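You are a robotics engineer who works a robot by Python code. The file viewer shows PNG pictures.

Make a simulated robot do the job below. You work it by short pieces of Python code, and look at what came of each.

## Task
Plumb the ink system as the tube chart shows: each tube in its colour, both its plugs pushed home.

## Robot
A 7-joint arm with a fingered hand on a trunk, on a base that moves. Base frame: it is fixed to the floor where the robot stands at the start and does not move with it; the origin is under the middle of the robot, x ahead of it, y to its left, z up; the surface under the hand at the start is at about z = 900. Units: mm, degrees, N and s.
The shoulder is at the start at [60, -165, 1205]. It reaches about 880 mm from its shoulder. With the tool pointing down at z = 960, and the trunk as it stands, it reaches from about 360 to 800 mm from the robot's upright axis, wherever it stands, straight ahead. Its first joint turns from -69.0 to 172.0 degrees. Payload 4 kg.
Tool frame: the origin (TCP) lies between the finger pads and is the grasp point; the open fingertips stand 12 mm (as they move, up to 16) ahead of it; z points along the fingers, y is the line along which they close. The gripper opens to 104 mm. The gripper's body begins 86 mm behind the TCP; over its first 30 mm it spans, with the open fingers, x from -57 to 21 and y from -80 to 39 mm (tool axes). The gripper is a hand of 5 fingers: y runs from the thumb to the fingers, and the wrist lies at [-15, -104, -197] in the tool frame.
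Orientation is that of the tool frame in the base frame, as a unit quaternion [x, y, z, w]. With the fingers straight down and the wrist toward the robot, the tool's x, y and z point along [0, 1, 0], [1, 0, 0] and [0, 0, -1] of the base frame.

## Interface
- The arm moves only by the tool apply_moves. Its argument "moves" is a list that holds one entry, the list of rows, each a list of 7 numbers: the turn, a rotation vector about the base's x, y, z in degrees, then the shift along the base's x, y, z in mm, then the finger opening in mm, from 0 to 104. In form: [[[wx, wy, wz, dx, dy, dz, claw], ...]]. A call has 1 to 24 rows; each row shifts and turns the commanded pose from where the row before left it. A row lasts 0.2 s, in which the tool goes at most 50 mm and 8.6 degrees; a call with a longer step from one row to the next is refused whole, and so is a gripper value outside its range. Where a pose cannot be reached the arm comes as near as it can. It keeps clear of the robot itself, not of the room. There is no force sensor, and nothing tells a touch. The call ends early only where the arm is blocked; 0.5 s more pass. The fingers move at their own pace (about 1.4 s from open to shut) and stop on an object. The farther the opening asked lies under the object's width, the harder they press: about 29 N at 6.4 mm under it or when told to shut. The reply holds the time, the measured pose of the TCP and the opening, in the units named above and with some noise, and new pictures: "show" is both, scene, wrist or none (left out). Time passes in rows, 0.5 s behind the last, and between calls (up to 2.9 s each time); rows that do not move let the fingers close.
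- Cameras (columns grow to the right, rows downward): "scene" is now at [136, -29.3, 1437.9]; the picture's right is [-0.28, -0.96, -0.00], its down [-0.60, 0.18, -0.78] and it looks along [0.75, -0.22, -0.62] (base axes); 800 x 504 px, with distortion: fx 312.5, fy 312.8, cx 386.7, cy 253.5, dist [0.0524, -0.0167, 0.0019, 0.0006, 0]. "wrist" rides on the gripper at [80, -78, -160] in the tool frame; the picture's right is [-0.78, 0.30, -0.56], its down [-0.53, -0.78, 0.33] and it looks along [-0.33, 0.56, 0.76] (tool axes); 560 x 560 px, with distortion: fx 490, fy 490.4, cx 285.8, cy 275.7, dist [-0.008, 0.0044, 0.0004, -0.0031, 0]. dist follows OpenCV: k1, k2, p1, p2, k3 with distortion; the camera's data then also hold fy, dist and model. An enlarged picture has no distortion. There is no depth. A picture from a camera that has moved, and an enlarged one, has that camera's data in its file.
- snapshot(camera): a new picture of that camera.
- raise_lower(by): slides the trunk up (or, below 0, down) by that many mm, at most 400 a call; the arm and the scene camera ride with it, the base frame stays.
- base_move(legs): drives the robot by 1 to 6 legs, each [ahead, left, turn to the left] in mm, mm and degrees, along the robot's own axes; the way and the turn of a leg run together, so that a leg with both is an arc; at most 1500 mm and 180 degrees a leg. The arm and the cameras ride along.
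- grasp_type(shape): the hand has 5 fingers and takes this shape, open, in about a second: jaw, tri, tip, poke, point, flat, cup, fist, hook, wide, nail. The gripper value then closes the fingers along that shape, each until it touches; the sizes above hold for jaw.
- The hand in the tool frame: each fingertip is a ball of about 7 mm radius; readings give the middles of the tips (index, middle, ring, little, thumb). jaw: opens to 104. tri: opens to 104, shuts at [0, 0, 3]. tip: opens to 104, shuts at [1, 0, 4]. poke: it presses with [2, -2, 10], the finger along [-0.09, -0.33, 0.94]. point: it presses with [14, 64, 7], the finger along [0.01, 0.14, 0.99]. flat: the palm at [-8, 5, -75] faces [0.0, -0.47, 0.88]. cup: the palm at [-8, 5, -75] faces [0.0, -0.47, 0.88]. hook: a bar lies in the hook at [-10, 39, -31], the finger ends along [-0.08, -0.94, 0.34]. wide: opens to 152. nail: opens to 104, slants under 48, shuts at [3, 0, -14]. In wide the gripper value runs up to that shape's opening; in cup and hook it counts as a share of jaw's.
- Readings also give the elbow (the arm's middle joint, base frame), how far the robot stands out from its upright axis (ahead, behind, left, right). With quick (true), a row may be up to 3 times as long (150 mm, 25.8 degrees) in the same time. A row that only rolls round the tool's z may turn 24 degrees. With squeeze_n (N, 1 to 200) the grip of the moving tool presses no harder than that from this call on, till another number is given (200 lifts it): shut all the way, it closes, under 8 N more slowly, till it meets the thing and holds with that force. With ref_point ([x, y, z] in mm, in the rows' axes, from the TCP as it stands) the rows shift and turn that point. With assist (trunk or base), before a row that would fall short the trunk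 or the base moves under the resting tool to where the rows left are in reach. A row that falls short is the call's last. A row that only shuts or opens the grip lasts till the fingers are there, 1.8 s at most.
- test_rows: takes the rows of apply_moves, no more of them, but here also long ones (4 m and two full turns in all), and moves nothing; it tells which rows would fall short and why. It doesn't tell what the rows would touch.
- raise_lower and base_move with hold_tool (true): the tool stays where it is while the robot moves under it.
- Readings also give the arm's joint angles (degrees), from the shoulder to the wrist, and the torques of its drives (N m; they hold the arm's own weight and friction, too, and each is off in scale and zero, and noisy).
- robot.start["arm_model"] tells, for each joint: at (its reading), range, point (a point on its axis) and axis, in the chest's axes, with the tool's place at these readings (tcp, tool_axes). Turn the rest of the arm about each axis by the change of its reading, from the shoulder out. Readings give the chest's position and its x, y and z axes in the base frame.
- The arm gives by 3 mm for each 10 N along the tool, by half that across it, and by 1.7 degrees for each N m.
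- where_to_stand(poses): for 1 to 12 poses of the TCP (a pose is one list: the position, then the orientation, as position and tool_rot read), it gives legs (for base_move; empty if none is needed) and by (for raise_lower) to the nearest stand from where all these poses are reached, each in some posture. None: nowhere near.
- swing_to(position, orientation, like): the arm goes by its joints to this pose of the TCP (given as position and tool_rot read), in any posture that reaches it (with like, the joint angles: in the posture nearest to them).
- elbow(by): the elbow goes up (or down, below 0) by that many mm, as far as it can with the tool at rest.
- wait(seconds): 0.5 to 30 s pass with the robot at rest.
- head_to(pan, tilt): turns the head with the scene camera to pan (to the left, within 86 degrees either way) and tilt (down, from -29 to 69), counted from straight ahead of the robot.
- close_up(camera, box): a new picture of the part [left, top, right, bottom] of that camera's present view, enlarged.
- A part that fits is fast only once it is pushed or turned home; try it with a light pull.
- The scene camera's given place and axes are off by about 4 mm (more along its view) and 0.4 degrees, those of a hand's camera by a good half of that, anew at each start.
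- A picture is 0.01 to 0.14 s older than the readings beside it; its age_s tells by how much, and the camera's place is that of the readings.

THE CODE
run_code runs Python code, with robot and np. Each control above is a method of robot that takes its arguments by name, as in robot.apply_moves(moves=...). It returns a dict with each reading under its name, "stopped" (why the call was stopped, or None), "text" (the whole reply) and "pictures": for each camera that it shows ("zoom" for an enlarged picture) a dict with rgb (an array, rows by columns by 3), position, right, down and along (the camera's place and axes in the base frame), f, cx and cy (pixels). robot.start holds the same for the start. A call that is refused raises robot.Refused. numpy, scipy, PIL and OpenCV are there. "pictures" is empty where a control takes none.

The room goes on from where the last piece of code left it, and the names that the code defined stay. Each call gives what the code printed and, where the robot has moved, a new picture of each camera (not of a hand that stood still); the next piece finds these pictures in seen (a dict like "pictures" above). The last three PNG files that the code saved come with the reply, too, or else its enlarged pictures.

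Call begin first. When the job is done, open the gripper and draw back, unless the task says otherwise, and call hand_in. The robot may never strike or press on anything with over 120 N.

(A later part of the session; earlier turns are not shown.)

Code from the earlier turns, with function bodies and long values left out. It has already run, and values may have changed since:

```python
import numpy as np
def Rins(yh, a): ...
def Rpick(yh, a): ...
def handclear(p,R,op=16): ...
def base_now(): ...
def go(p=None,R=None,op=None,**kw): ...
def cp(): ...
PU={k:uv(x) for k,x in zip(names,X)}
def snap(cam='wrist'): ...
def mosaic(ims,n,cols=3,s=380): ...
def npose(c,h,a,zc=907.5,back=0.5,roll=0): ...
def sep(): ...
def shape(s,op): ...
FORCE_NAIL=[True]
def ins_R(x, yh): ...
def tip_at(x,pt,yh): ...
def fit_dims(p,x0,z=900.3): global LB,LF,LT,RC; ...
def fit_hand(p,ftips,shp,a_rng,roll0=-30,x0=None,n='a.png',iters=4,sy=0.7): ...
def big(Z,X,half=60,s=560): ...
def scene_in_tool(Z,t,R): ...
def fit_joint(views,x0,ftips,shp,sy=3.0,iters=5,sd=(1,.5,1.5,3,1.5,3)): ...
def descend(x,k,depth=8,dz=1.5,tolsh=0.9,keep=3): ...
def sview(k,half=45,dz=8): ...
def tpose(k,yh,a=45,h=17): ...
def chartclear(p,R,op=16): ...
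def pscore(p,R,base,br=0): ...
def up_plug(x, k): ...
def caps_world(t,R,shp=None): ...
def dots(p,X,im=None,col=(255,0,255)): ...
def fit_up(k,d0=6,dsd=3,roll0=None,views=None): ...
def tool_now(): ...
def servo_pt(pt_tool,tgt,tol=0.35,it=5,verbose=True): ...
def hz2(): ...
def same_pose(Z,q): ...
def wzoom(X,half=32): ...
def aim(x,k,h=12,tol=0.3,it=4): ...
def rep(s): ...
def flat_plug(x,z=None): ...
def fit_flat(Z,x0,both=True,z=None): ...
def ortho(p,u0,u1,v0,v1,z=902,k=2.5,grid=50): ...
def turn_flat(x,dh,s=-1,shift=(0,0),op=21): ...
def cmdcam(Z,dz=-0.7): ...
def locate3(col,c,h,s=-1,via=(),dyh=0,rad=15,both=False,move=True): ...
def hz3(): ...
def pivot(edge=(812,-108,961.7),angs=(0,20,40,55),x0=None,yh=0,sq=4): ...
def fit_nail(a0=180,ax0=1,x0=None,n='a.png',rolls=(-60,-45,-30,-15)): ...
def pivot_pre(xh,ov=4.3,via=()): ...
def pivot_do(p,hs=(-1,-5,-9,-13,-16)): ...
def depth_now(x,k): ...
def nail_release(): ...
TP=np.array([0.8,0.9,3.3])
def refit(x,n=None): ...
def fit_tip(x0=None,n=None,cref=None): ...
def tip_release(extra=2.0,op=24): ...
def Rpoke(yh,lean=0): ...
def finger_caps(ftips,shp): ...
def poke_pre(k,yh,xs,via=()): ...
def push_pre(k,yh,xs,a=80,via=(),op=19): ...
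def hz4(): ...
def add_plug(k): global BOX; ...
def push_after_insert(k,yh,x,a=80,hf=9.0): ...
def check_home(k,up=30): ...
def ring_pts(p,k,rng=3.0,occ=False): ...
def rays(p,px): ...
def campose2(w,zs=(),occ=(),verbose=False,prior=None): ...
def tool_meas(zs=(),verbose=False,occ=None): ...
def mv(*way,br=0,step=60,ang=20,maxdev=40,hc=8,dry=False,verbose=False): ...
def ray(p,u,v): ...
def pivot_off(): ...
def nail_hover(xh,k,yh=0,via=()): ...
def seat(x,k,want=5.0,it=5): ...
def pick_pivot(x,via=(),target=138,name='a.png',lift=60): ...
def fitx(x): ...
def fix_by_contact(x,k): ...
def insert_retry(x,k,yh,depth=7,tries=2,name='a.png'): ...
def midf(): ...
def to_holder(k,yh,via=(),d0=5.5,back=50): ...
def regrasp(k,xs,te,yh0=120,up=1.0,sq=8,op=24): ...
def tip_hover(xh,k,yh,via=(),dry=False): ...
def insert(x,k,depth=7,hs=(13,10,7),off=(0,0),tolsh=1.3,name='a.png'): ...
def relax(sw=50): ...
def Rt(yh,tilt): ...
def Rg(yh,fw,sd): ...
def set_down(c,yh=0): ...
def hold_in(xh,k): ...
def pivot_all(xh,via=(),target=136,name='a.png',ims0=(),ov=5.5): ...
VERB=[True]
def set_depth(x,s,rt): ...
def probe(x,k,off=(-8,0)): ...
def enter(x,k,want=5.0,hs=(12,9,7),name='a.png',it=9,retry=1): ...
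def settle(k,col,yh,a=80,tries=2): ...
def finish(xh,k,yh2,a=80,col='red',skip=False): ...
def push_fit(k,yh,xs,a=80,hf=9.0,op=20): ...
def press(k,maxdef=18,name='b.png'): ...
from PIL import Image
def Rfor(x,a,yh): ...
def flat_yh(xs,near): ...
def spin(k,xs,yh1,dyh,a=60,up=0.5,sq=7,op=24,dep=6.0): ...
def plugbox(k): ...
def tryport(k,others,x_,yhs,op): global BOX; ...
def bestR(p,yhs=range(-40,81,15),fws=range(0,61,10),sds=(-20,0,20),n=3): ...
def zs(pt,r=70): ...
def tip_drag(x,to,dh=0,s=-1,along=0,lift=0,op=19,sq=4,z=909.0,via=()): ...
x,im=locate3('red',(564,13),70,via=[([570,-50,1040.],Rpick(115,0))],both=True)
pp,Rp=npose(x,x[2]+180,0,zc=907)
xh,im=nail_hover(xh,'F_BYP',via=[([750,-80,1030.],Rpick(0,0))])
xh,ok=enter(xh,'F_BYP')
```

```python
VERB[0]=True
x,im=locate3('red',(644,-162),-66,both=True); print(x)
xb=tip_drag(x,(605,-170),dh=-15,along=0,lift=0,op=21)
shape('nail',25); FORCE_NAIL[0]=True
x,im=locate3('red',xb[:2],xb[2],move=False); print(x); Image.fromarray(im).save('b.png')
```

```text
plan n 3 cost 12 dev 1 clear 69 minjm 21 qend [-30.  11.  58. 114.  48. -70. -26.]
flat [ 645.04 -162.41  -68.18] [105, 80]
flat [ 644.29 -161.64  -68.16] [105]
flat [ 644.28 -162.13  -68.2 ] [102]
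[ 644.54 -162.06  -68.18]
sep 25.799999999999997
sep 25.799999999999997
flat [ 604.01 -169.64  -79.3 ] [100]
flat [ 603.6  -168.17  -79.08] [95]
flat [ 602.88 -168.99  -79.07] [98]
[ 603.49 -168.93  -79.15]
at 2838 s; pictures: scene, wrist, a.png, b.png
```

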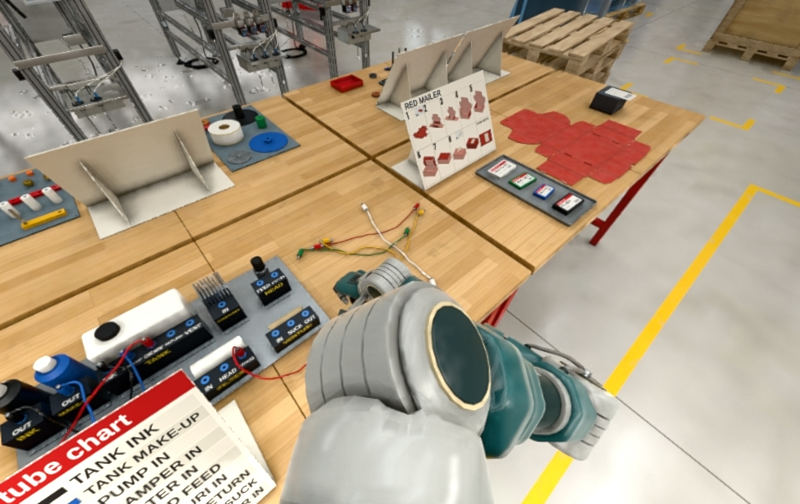

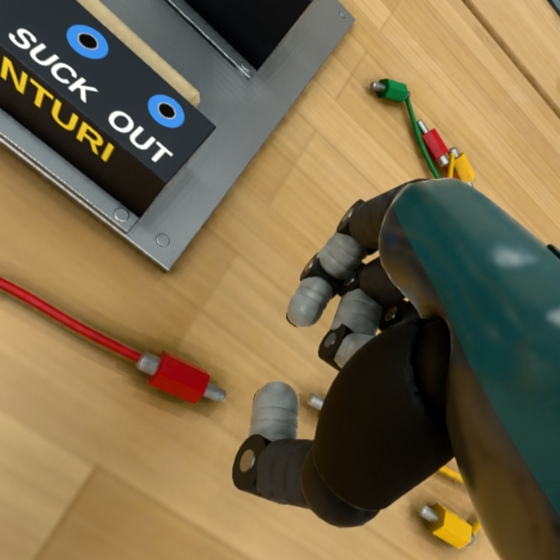

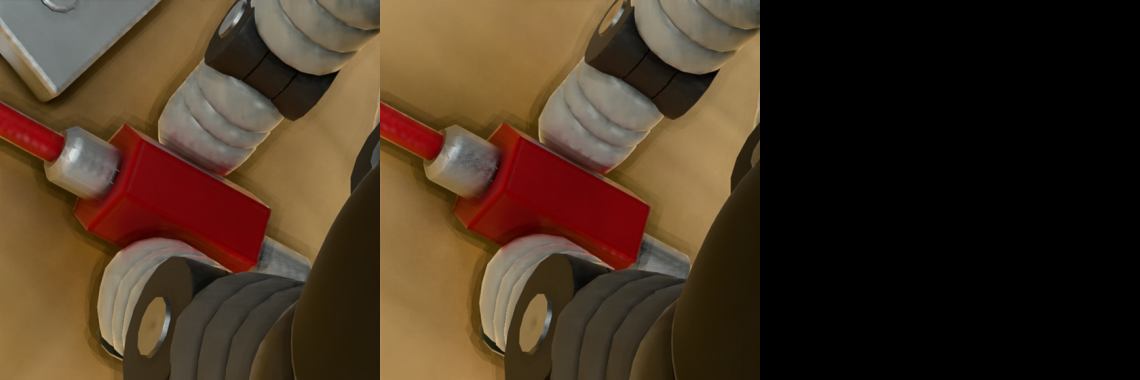

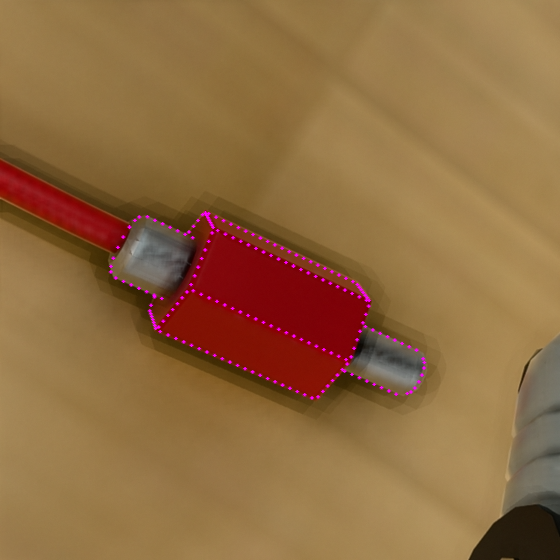

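```python
xh=pick_pivot(x,via=[([630,-160,1020.],Rpick(0,0)),([740,-150,1030.],Rpick(0,0))],target=137); print(xh,sep())
assert xh[3]<152
xh,im=nail_hover(xh,'V_OUT',via=[([760,-130,1030.],Rpick(0,0))]); Image.fromarray(im).save('b.png')
```

```text
nail F 6.8 sep 26.0 -> 25.7 [[2.7, 12.0, -13.8], [2.3, -13.7, -15.9]]
nail fit [  3.1    0.16 -11.2  182.19   3.27 -43.6 ] [(64, 182), (64, 181), (62, 178), (62, 178), (60, 178), (59, 182)] lat -3.1 ax -0.4 sep 25.7
plan n 6 cost 37 dev 2 clear 36 minjm 14 qend [-19.  39.  32.  98.  27. -65.  27.]
nail fit [  3.04   0.06 -10.57 187.23   3.96 -43.05] [(69, 187), (67, 183), (67, 182), (67, 183), (66, 183), (60, 186)] lat -3.7 ax -0.7 sep 25.8
 bias [-1.48  0.7  -0.12] 3 L 19.7 D 14.2 h0 5.8
nail fit [  2.47   0.3  -12.7  148.79   3.75 -39.22] [(59, 149), (58, 148), (57, 149), (52, 148), (49, 145), (43, 151)] lat -1.2 ax 1.1 sep 24.6
nail fit [  2.43   0.21 -14.12 139.32   3.22 -35.8 ] [(55, 139), (54, 140), (52, 139), (46, 139), (46, 139), (46, 139)] lat 0.1 ax 0.4 sep 24.6
nail fit [  1.65   0.27 -13.61 135.37   1.35 -37.86] [(50, 135), (48, 135), (48, 135), (46, 134), (44, 135), (35, 134)] lat 0.3 ax 1.3 sep 24.6
nail fit [  1.72   0.1  -12.59 141.17  -1.65 -34.5 ] [(57, 141), (57, 141), (57, 141), (56, 141), (50, 139), (47, 139)] lat -0.7 ax 1.9 sep 23.4
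[  1.72   0.1  -12.59 141.17  -1.65 -34.5 ] 23.4
 score 30 clear 10.0
plan n 6 cost 34 dev 3 clear 46 minjm 32 qend [-28.  10.  55. 100.  82. -58.  -5.]
nail fit [  1.63   0.1  -12.31 141.95  -2.01 -33.84] [(56, 142), (55, 142), (55, 142), (54, 141)] lat -0.8 ax 2.2 sep 23.4
at 2876 s; pictures: scene, wrist, a.png, b.png
```

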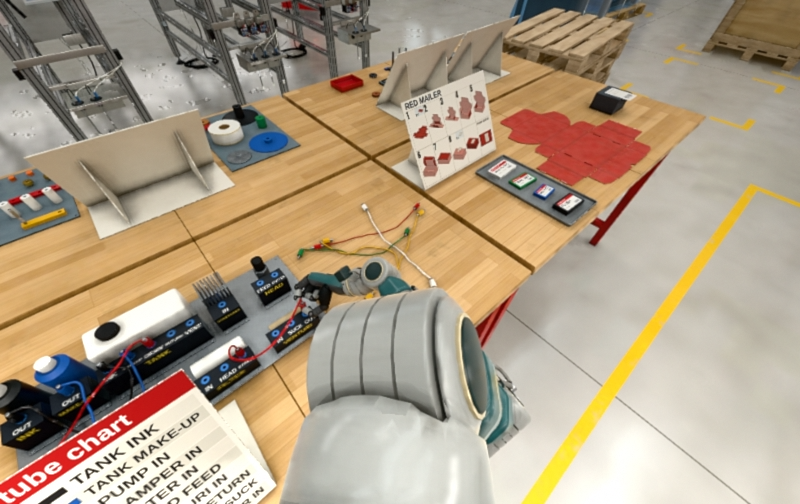

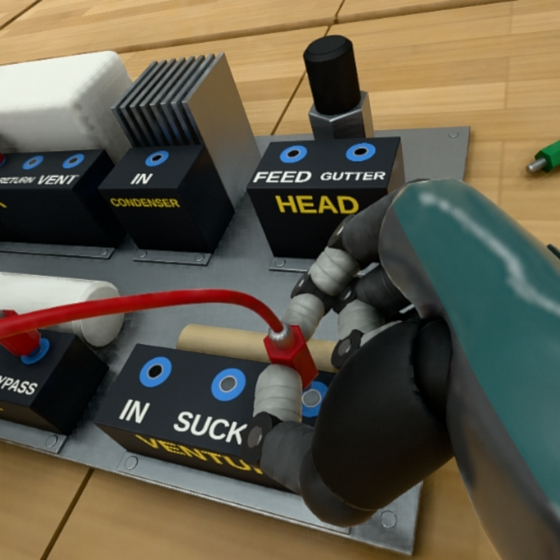

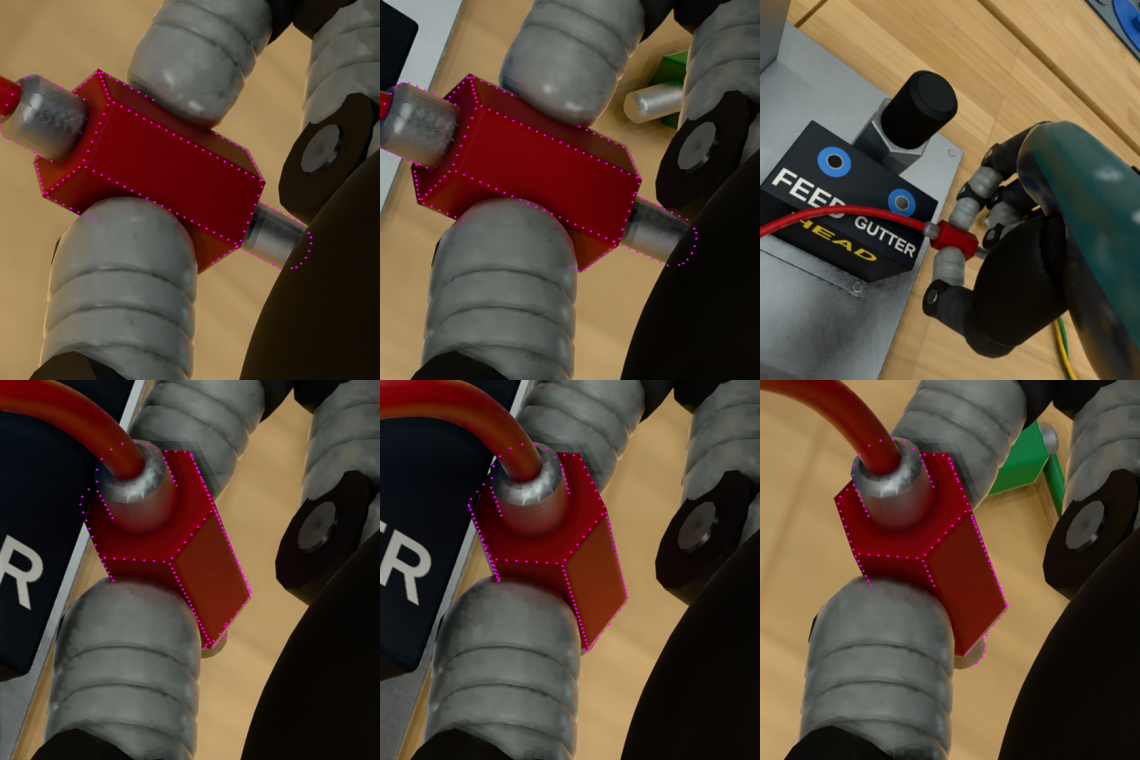

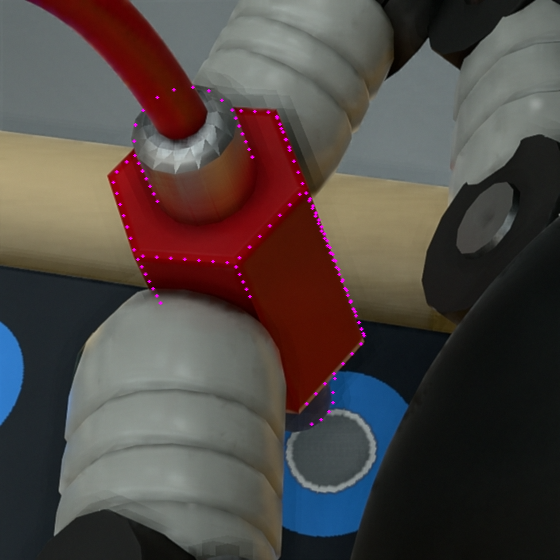

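```python
VERB[0]=False; xh,ok=enter(xh,'V_OUT'); print(ok)
if ok:
    nail_release()
    xs,te,im=to_holder('V_OUT',120,via=[([670,-170,1050.],Rpick(30,0)),([640,-150,1060.],Rins(100,65))]); Image.fromarray(im).save('b.png'); print(xs,te,flat_yh(xs,125))
```

```text
bias [-2.43 -1.21 -0.19] sd [0.29 0.47 0.35] n 8.2 tilt [-0.32 -0.16]
  h 4 [-0.27 -0.46  2.87] 7.9
  tip [-0.19 -0.46 -1.81] depth 2.2 tilt [-2.4 -1.1] slip 0.2 defl -0.1 7.8
  tip [-0.67 -0.63 -2.81] depth 3.7 tilt [-2.5 -2.1] slip 0.5 defl -0.0 7.8
  tip [ 0.15 -0.63 -3.08] depth 3.4 tilt [0.4 0.8] slip 0.9 defl 0.7 7.6
  tip [ 0.39 -0.64 -4.13] depth 4.4 tilt [1.5 0.5] slip 0.9 defl 1.0 7.5
  tip [ 0.55 -0.43 -4.43] depth 4.3 tilt [0.7 0. ] slip 1.6 defl 1.5 7.7
  tip [ 0.42 -0.8  -5.02] depth 5.3 tilt [0.1 1.2] slip 2.6 defl 1.3 7.4
True
plan n 9 cost 47 dev 2 clear 63 minjm 25 qend [ -35.   26.   56.  109.   89.  -90. -117.]
standing V_OUT [ 0.06 -0.2   5.81 -1.25  1.57 23.  ] [68, 67, 66, 66] rings 2.9 tool err [ 0.26  0.69 -3.23]
[ 0.06 -0.2   5.81 -1.25  1.57 23.  ] [ 0.26  0.69 -3.23] 126.996909074396
at 2902 s; pictures: scene, wrist, a.png, b.png
```

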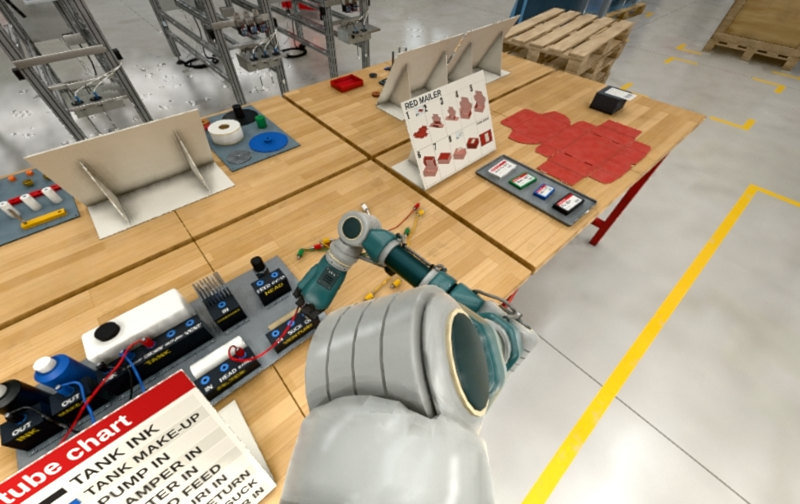

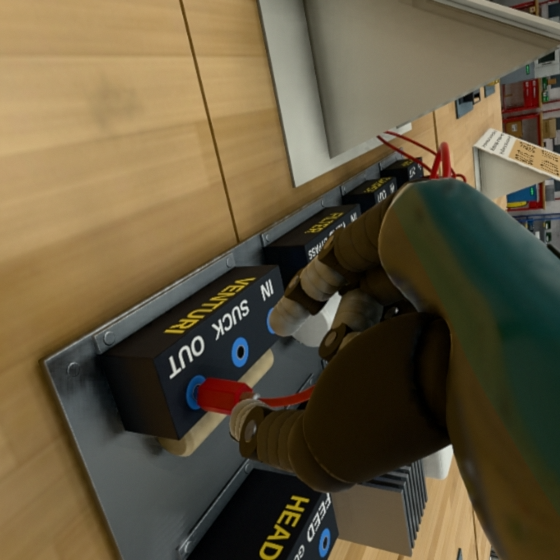

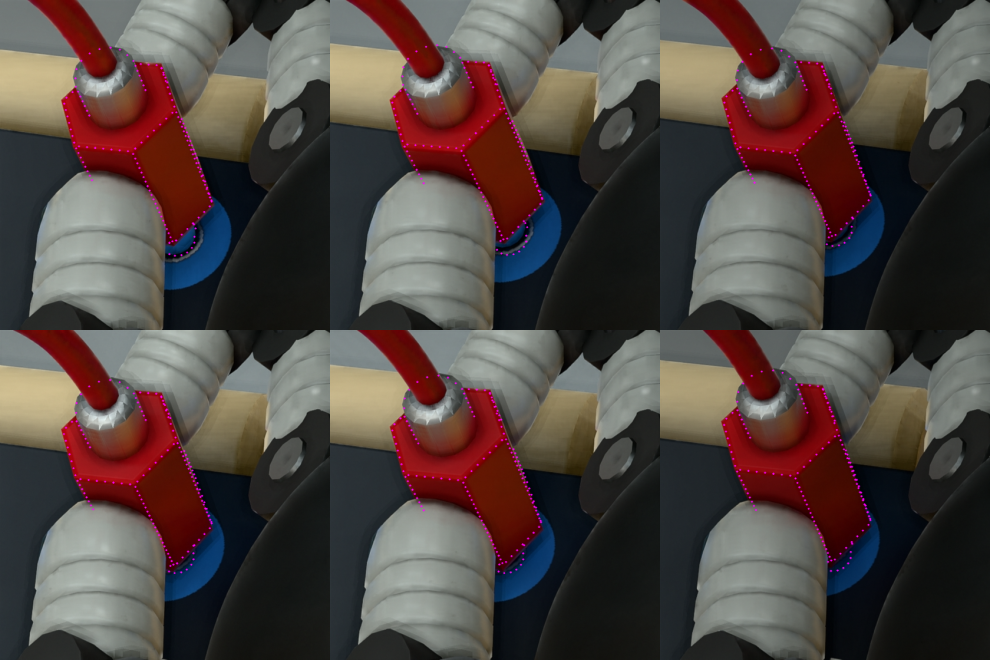

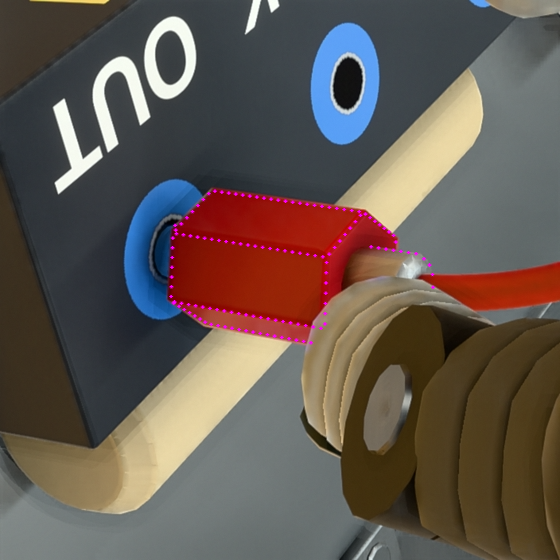

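```python
VERB[0]=True; xh,ims=regrasp('V_OUT',xs,te,sq=9); print(xh,sep())
mv(*[(np.array(w[:3],float),ins_R(xh,w[3])) for w in [(665,-70,1040,128),(645,20,1070,135),(660,100,1080,142)]]); xh,im0=fitx(xh); a=zs([660,100,980],130); mosaic([ims[-1],im0],'a.png'); Image.fromarray(a).save('b.png')
```

```text
standing V_OUT [-0.13 -0.2   5.96 -4.06  3.85 26.78] [86, 83, 83, 83] rings 1.1 tool err [-0.07 -0.48 -0.31]
 off [ 0.64 -0.3   0.  ]
 yh 127 b [-0.13 -0.4  -0.54] 4 sep 23.9 24.3 10.3
tip fit [ 1.47  1.01  4.16 58.6  -0.06 32.42] [(79, 59), (79, 60), (79, 60), (78, 58), (78, 60)] ax 1.1 sep 24.3
 out [-0.39 -0.95 14.  ] [-1.19 -0.95] 3.4
[ 1.47  1.01  4.16 58.6  -0.06 32.42] 24.299999999999997
plan n 6 cost 11 dev 1 clear 33 minjm 26 qend [ -11.   44.   19.  111.   89.  -83. -104.]
tip fit [ 1.47  1.01  4.24 59.27 -1.56 24.18] [(83, 59), (80, 60), (78, 59)] ax 1.1 sep 24.3
at 2925 s; pictures: scene, wrist, a.png, b.png
```

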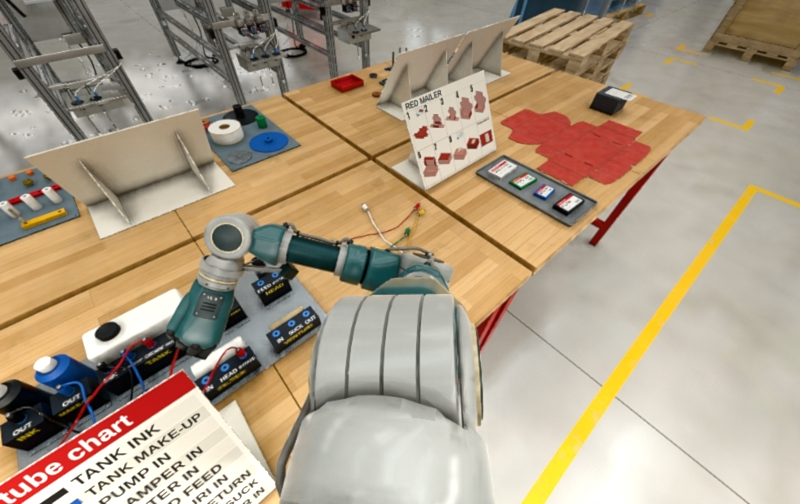

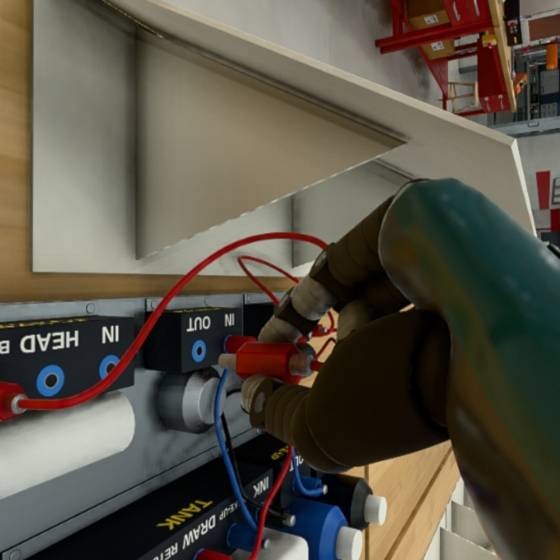

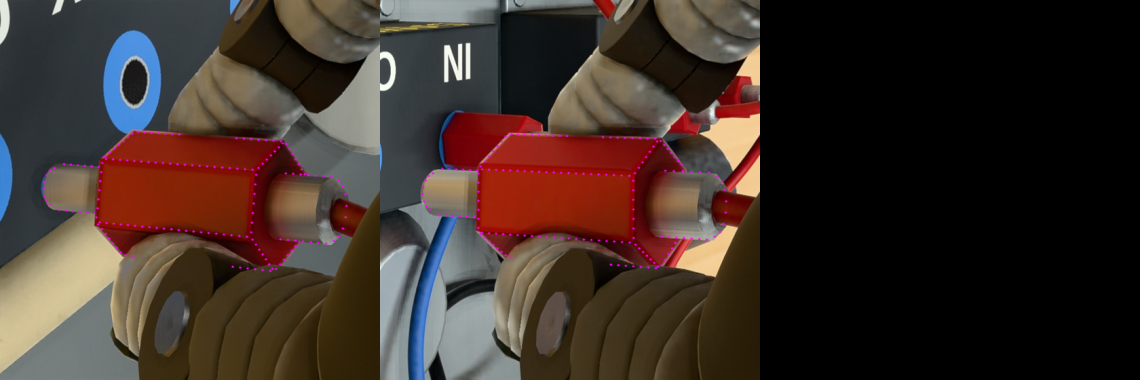

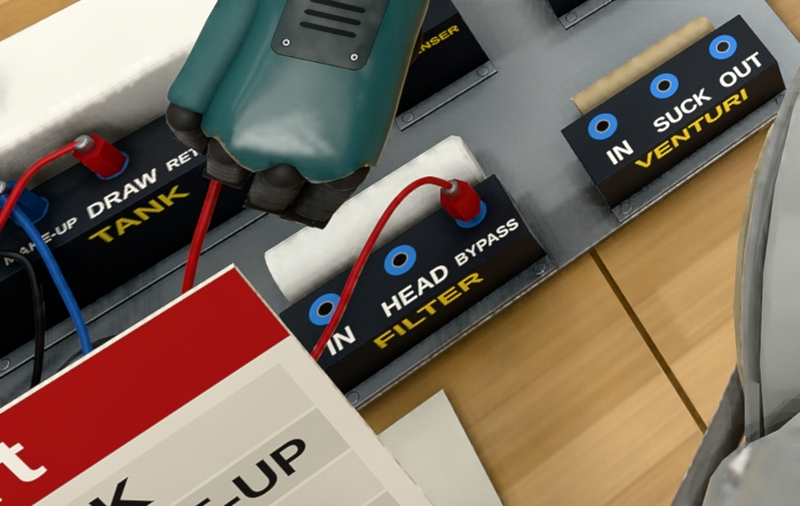

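```python
xh,im=tip_hover(xh,'D_OUT',143,via=[(690,200,1060,143)]); Image.fromarray(im).save('a.png'); print(xh,sep())
```

```text
score 30 clear 5.3
plan n 3 cost 12 dev 1 clear 24 minjm 32 qend [  11.   35.   -4.   93.   77.  -77. -105.]
tip fit [ 1.36  1.    4.12 58.39 -2.98 30.46] [(83, 58), (80, 58), (80, 59)] ax 1.0 sep 23.0
[ 1.36  1.    4.12 58.39 -2.98 30.46] 23.0
at 2932 s; pictures: scene, wrist, a.png
```

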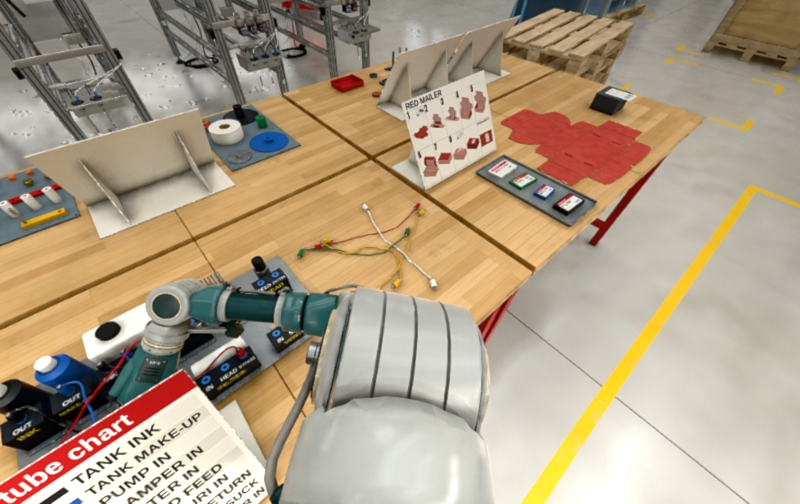

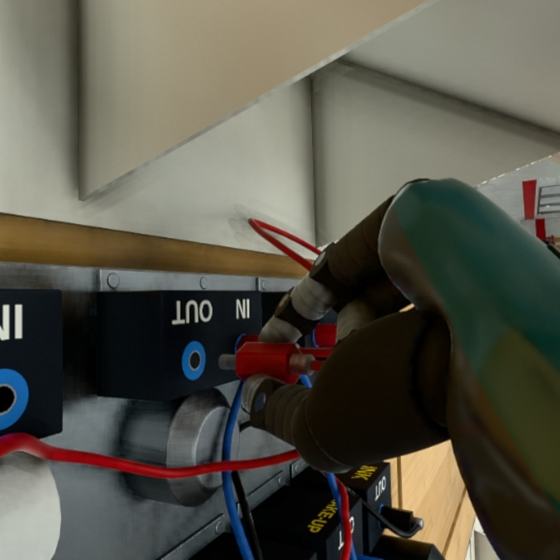

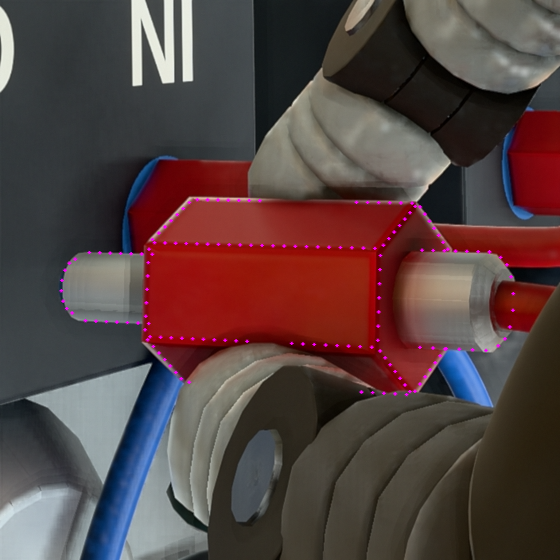

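```python
for yh in (130,140,150): R=Rins(yh,80); p=PU['D_OUT']+[0,0,30]-R@TP; print(yh,round(pscore(p,R,base_now())),round(pscore(p-[0,0,25],R,base_now())),handclear(p-[0,0,5],R,20).min().round(1))
VERB[0]=False; xh,ok=enter(xh,'D_OUT',want=4.5); print(ok)
if ok: print(finish(xh,'D_OUT',143,80,'red',skip=True))
```

```text
130 30 30 14.2
140 30 30 13.3
150 30 30 12.2
 bias [ 0.21 -1.14 -1.22] sd [0.14 0.31 0.33] n 1.8 tilt [ 0.09 -0.27]
  h 4 [-0.17 -0.69  3.29] 1.6
  h 3 [ 0.6  -0.54  2.82] 1.7
  h 2.2 [0.04 0.28 2.17] 1.9
  tip [-0.12 -0.18 -0.75] depth 0.8 tilt [ 2.2 -0.8] slip 1.2 defl -0.0 1.7
  tip [-0.   -0.59 -0.43] depth 0.7 tilt [ 0.6 -4. ] slip 2.3 defl 0.6 1.7
False
at 2943 s; pictures: scene, wrist, a.png
```

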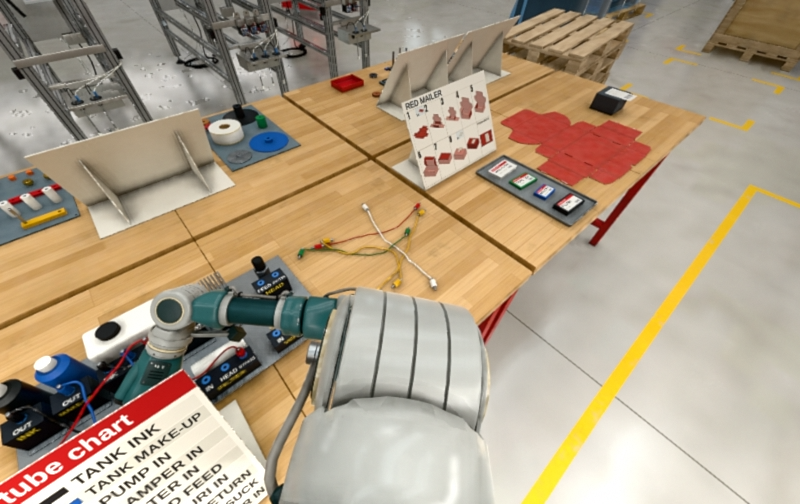

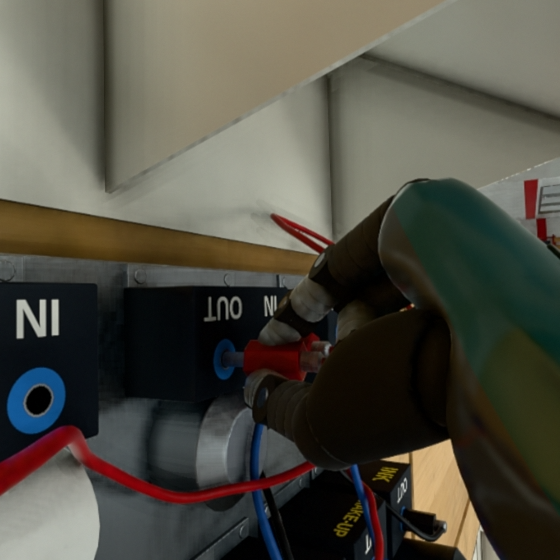

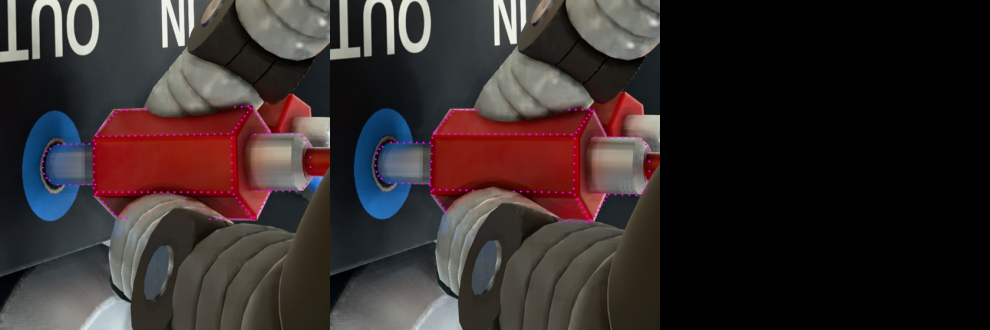

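```python
k='D_OUT'; go(cp()+[0,0,11],step=3); VERB[0]=True; xh,im=fitx(xh); VERB[0]=False
p,R=tip_at(xh,PU[k]+[0,0,12],143); go(p,R,step=4)
xh=probe(xh,k,off=(-9,0)); xh,im=fitx(xh); print(xh,sep()); p,R=tip_at(xh,PU[k]+[0,0,12],143); go(p,R,step=4)
xh,ok=enter(xh,k,want=4.5); print(ok,xh,sep())
```

```text
tip fit [ 0.58  2.12  2.12 51.57 -2.15 31.72] [(68, 52), (68, 52), (68, 52)] ax -1.1 sep 20.7
  probe 2.5 1.0 2.0
  probe 1.5 1.7 2.0
  probe 0.5 1.7 2.0
  probe -0.5 1.9 2.0
  s 4.0
[ 0.23  4.28  6.2  44.14 -6.95 31.63] 20.1
 bias [ 0.84 -1.15 -2.7 ] sd [0.21 0.58 0.28] n 2.0 tilt [-0.02 -0.06]
  h 4 [ 0.08 -0.02  3.73] 1.8
  tip [ 0.28  0.73 -1.14] depth 1.0 tilt [0.4 0.8] slip 0.5 defl 0.3 1.7
  tip [ 0.34  1.21 -2.09] depth 1.8 tilt [-0.3  1.4] slip 0.6 defl 0.6 1.9
  tip [ 0.19  0.8  -3.01] depth 2.8 tilt [ 2.  -0.3] slip 0.9 defl 0.8 1.6
  tip [ 0.17  0.76 -3.08] depth 2.9 tilt [1.8 0.7] slip 1.3 defl 1.7 1.5
  tip [ 0.17  1.32 -4.95] depth 4.6 tilt [0.9 1.2] slip 1.1 defl 1.5 1.5
True [-0.66  3.92  5.47 45.7  -7.14 33.97] 18.2
at 2966 s; pictures: scene, wrist, a.png
```

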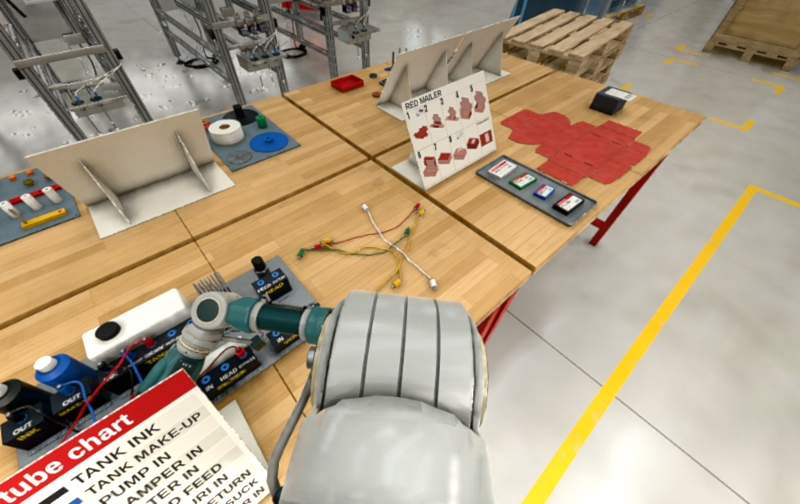

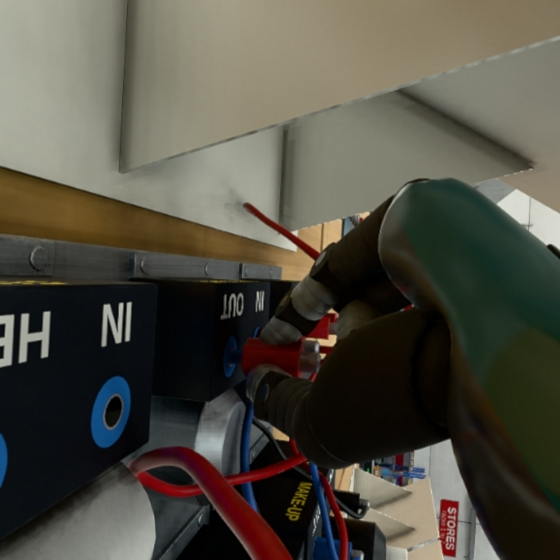

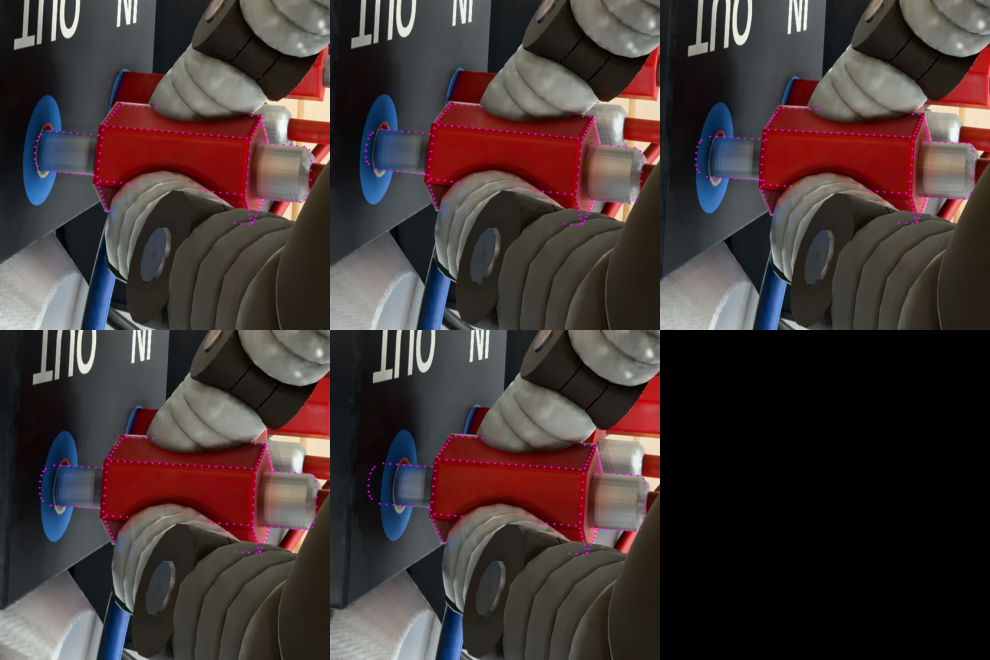

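```python
go(cp()+[0,0,-1.2],step=1); print(finish(xh,'D_OUT',143,80,'red',skip=True))
```

```text
standing D_OUT [-0.3  -0.08  5.91 -2.79  0.67  8.15] [66, 66, 66, 64] rings 0.9 tool err [ 0.21  1.33 -1.14]
 bias [ 0.47  0.02 -0.85] 3
standing D_OUT [-0.09 -0.06  5.84 -1.53 -0.05  7.42] [62, 62, 62, 62] rings 1.1 tool err [ 0.78 -1.01 -0.18]
  ferrule x -0.9 y 0.9
 press sep 18.3 2.4
   -3 [ 0.6 -0.  14.7] 1.1 defl 1.8 F 2.3 18.3
   -5.5 [ 0.7 -0.1 13.7] 1.2 defl 3.3 F 6.7 18.3
   -8 [ 0.8  0.9 12.5] 1.2 defl 4.6 F 8.9 18.3
   -10 [1.5 0.2 9.9] 1.0 defl 4.0 F 5.3 18.3
   -12 [ 0.3 -0.3  8.6] 0.8 defl 4.7 F 3.6 18.3
   -14 [ 0.1 -0.   9.4] 0.8 defl 7.5 F 12.5 18.1
   -16 [0.1 0.5 7.7] 0.6 defl 7.8 F 11.8 16.1
   -18 [-0.2  0.6  7.2] 0.6 defl 9.3 F 14.9 16.1
   -20 [-0.3  0.5  8.6] 0.8 defl 12.7 F 18.1 16.1
home True
standing D_OUT [ 0.14  0.05 11.12 -0.    1.08  5.81] [67, 67, 67, 66] rings 0.8 tool err [ 2.15 -1.48 -1.11]
DONE D_OUT
True
at 2992 s; pictures: scene, wrist, b.png, c.png
```

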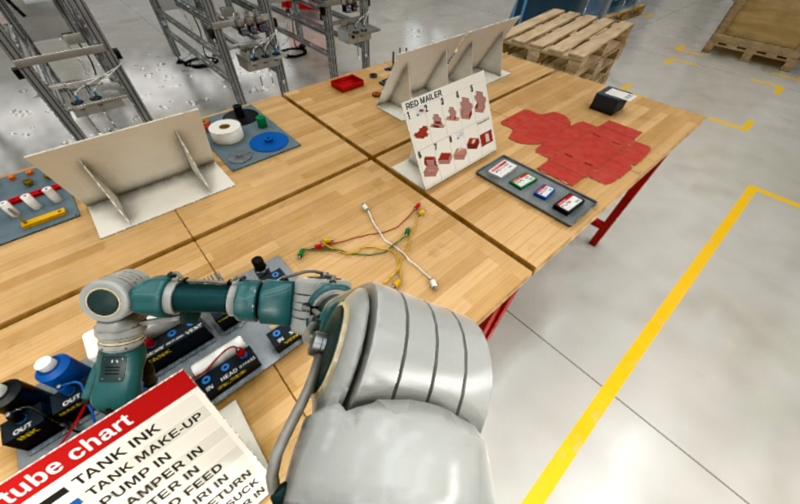

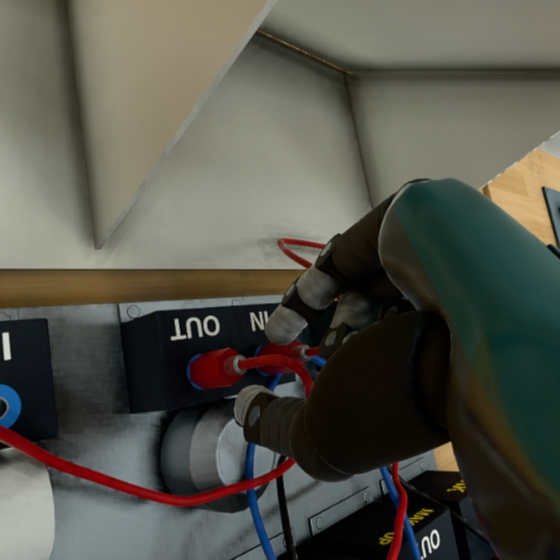

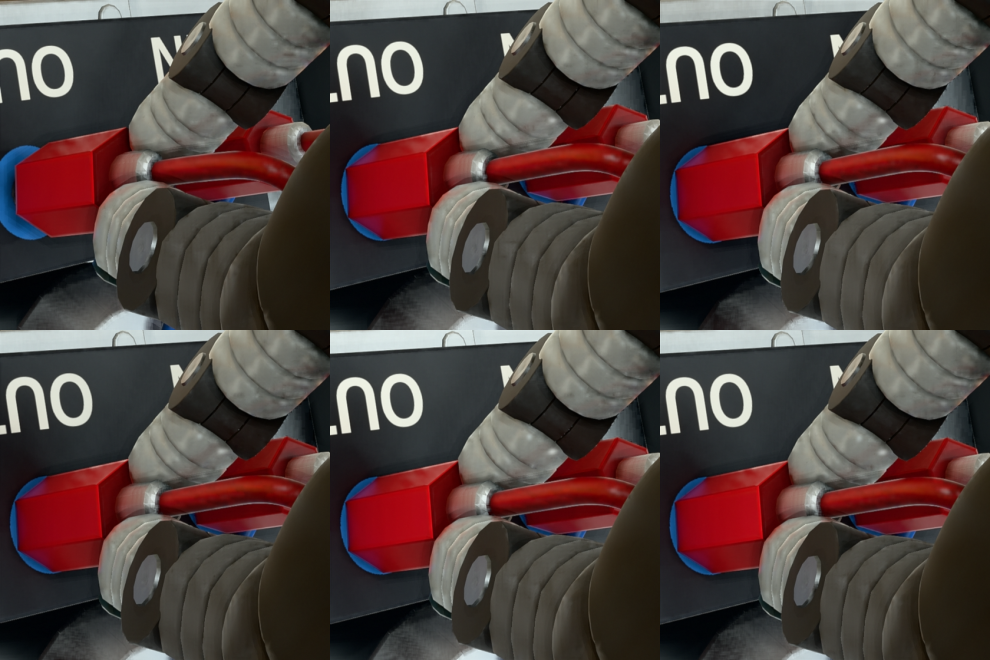

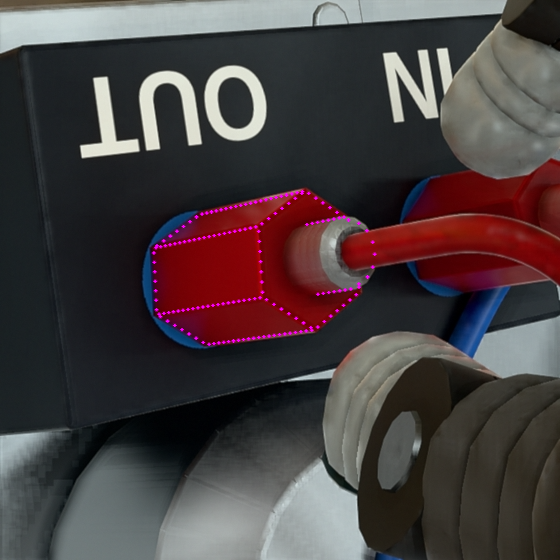

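```python
go(cp()+[0,0,55],step=10)
xs,te,im=to_holder('F_BYP',125,via=[([690,150,1090.],Rins(135,68)),([660,40,1080.],Rins(125,60))]); Image.fromarray(im).save('a.png'); print(xs,te,flat_yh(xs,135))
```

```text
plan n 5 cost 32 dev 3 clear 37 minjm 25 qend [ -24.   30.   33.  117.   78.  -81. -101.]
standing F_BYP [-0.05  0.01  5.41 -0.29 -0.23 22.34] [61, 60, 59, 54] rings 4.6 tool err [ 0.09 -0.65 -2.04]
[-0.05  0.01  5.41 -0.29 -0.23 22.34] [ 0.09 -0.65 -2.04] 127.65828321248276
at 3002 s; pictures: scene, wrist, a.png
```

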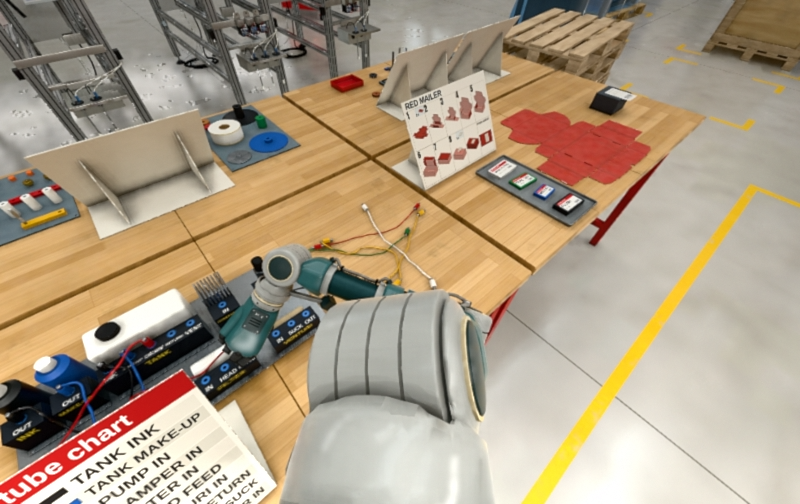

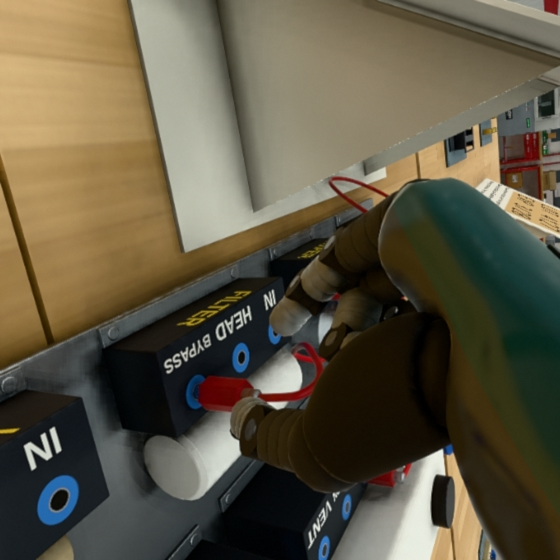

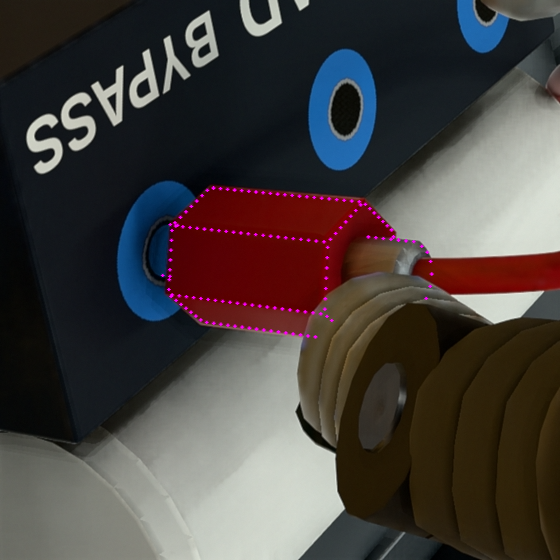

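```python
VERB[0]=True; xh,ims=regrasp('F_BYP',xs,te,yh0=128,sq=7); print(xh,sep())
xh,im=tip_hover(xh,'F_IN',120,via=[(690,85,1020,125)]); mosaic([ims[-1],im],'a.png'); print(xh,sep())
```

```text
standing F_BYP [-0.06 -0.28  5.64 -0.68  0.39 23.61] [86, 85, 85, 84] rings 2.9 tool err [-0.41 -1.47  0.62]
 off [ 0.11 -0.05  0.  ]
 yh 128 b [-0.36 -1.07 -0.71] 4 sep 24.1 22.8 9.0
tip fit [ 1.94  0.7   5.53 58.27 -0.62 36.03] [(79, 58), (78, 59), (78, 58), (77, 61), (76, 59)] ax 2.5 sep 22.8
 out [-0.06 -0.12 13.83] [-1.08 -1.56] 5.1
[ 1.94  0.7   5.53 58.27 -0.62 36.03] 22.8
 score 30 clear 11.4
plan n 3 cost 6 dev 1 clear 22 minjm 34 qend [ -9.  32.  13. 110.  66. -69. -89.]
tip fit [ 1.85  0.72  5.54 58.24 -1.08 36.05] [(78, 58), (77, 60), (75, 59)] ax 2.5 sep 22.8
[ 1.85  0.72  5.54 58.24 -1.08 36.05] 22.8
at 3019 s; pictures: scene, wrist, a.png
```

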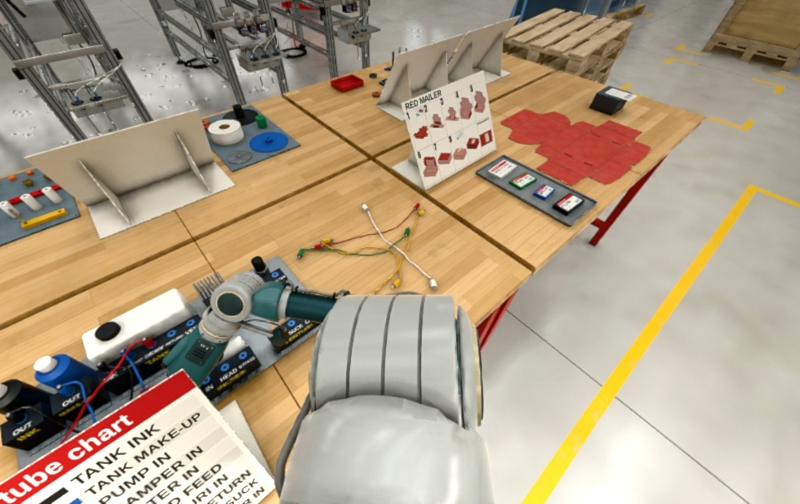

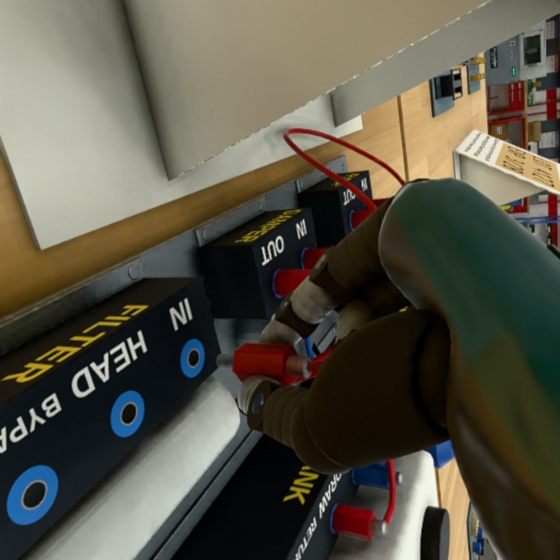

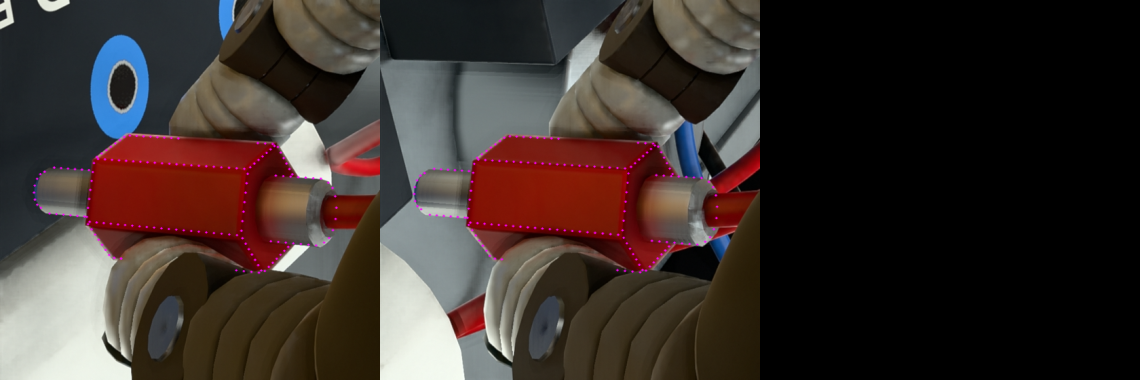

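```python
VERB[0]=False; xh,ok=enter(xh,'F_IN',want=4.5); print(ok,sep())
if ok: print(finish(xh,'F_IN',122,80,'red',skip=True))
```

```text
bias [-0.57 -1.07 -2.02] sd [0.06 0.16 0.35] n 3.3 tilt [ 0.09 -0.38]
  h 4 [1.07 0.2  4.2 ] 3.0
  h 3 [0.41 0.21 2.92] 3.4
  tip [-0.27 -0.51 -1.23] depth 1.5 tilt [ 1.5 -0. ] slip 0.1 defl 0.6 3.4
  tip [ 0.54  0.81 -2.2 ] depth 1.8 tilt [1.6 3. ] slip 0.7 defl 0.4 3.1
  tip [ 0.08 -0.03 -2.15] depth 2.2 tilt [0.4 1.2] slip 0.8 defl 1.7 3.3
  tip [-0.04 -0.33 -2.26] depth 2.4 tilt [-1.2  0. ] slip 1.3 defl 2.5 3.4
  tip [ 0.27  0.28 -3.36] depth 3.2 tilt [-0.   0.2] slip 1.2 defl 3.0 3.4
  tip [ 0.3   0.38 -5.07] depth 4.8 tilt [-0.1 -0. ] slip 1.3 defl 2.6 3.4
True 22.3
standing F_IN [-0.13  0.16  5.79 -2.2  -4.45 33.73] [67, 66, 66, 65] rings 3.6 tool err [ 2.5  -0.29  0.35]
 bias [ 1.53 -0.2   0.12] 3
standing F_IN [-0.04  0.05  5.76 -2.02 -4.38 35.14] [57, 57, 55, 54] rings 3.4 tool err [ 0.71 -0.58  0.03]
  ferrule x -2.1 y 0.7
standing F_IN [ 0.16  0.27  5.86 -1.79 -4.6  35.18] [59, 59, 59, 58] rings 3.6 tool err [ 0.39 -0.55 -0.15]
  ferrule x -0.8 y 0.8
 press sep 16.9 0.0
   -3 [ 1.8  2.6 14.8] 3.5 defl 2.9 F 2.8 16.9
   -5.5 [ 1.1  2.  13.5] 3.5 defl 4.1 F 3.6 16.9
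   -8 [ 0.1  1.3 12.7] 3.6 defl 5.8 F 4.9 16.9
   -10 [0.5 0.2 9.8] 3.4 defl 4.8 F 6.1 16.9
   -12 [0.4 0.8 8.5] 3.2 defl 5.5 F 4.5 16.9
   -14 [0.2 0.8 8.4] 3.2 defl 7.5 F 10.2 16.9
   -16 [0.1 1.  8.1] 3.2 defl 9.2 F 14.3 16.7
   -18 [0.2 1.4 7.9] 3.2 defl 11.0 F 16.3 16.2
home True
standing F_IN [ 0.06 -0.22 10.97  0.05  0.74 26.93] [69, 69, 67, 61] rings 3.4 tool err [ 0.17 -1.16 -1.02]
DONE F_IN
True
at 3056 s; pictures: scene, wrist, a.png, b.png, c.png
```

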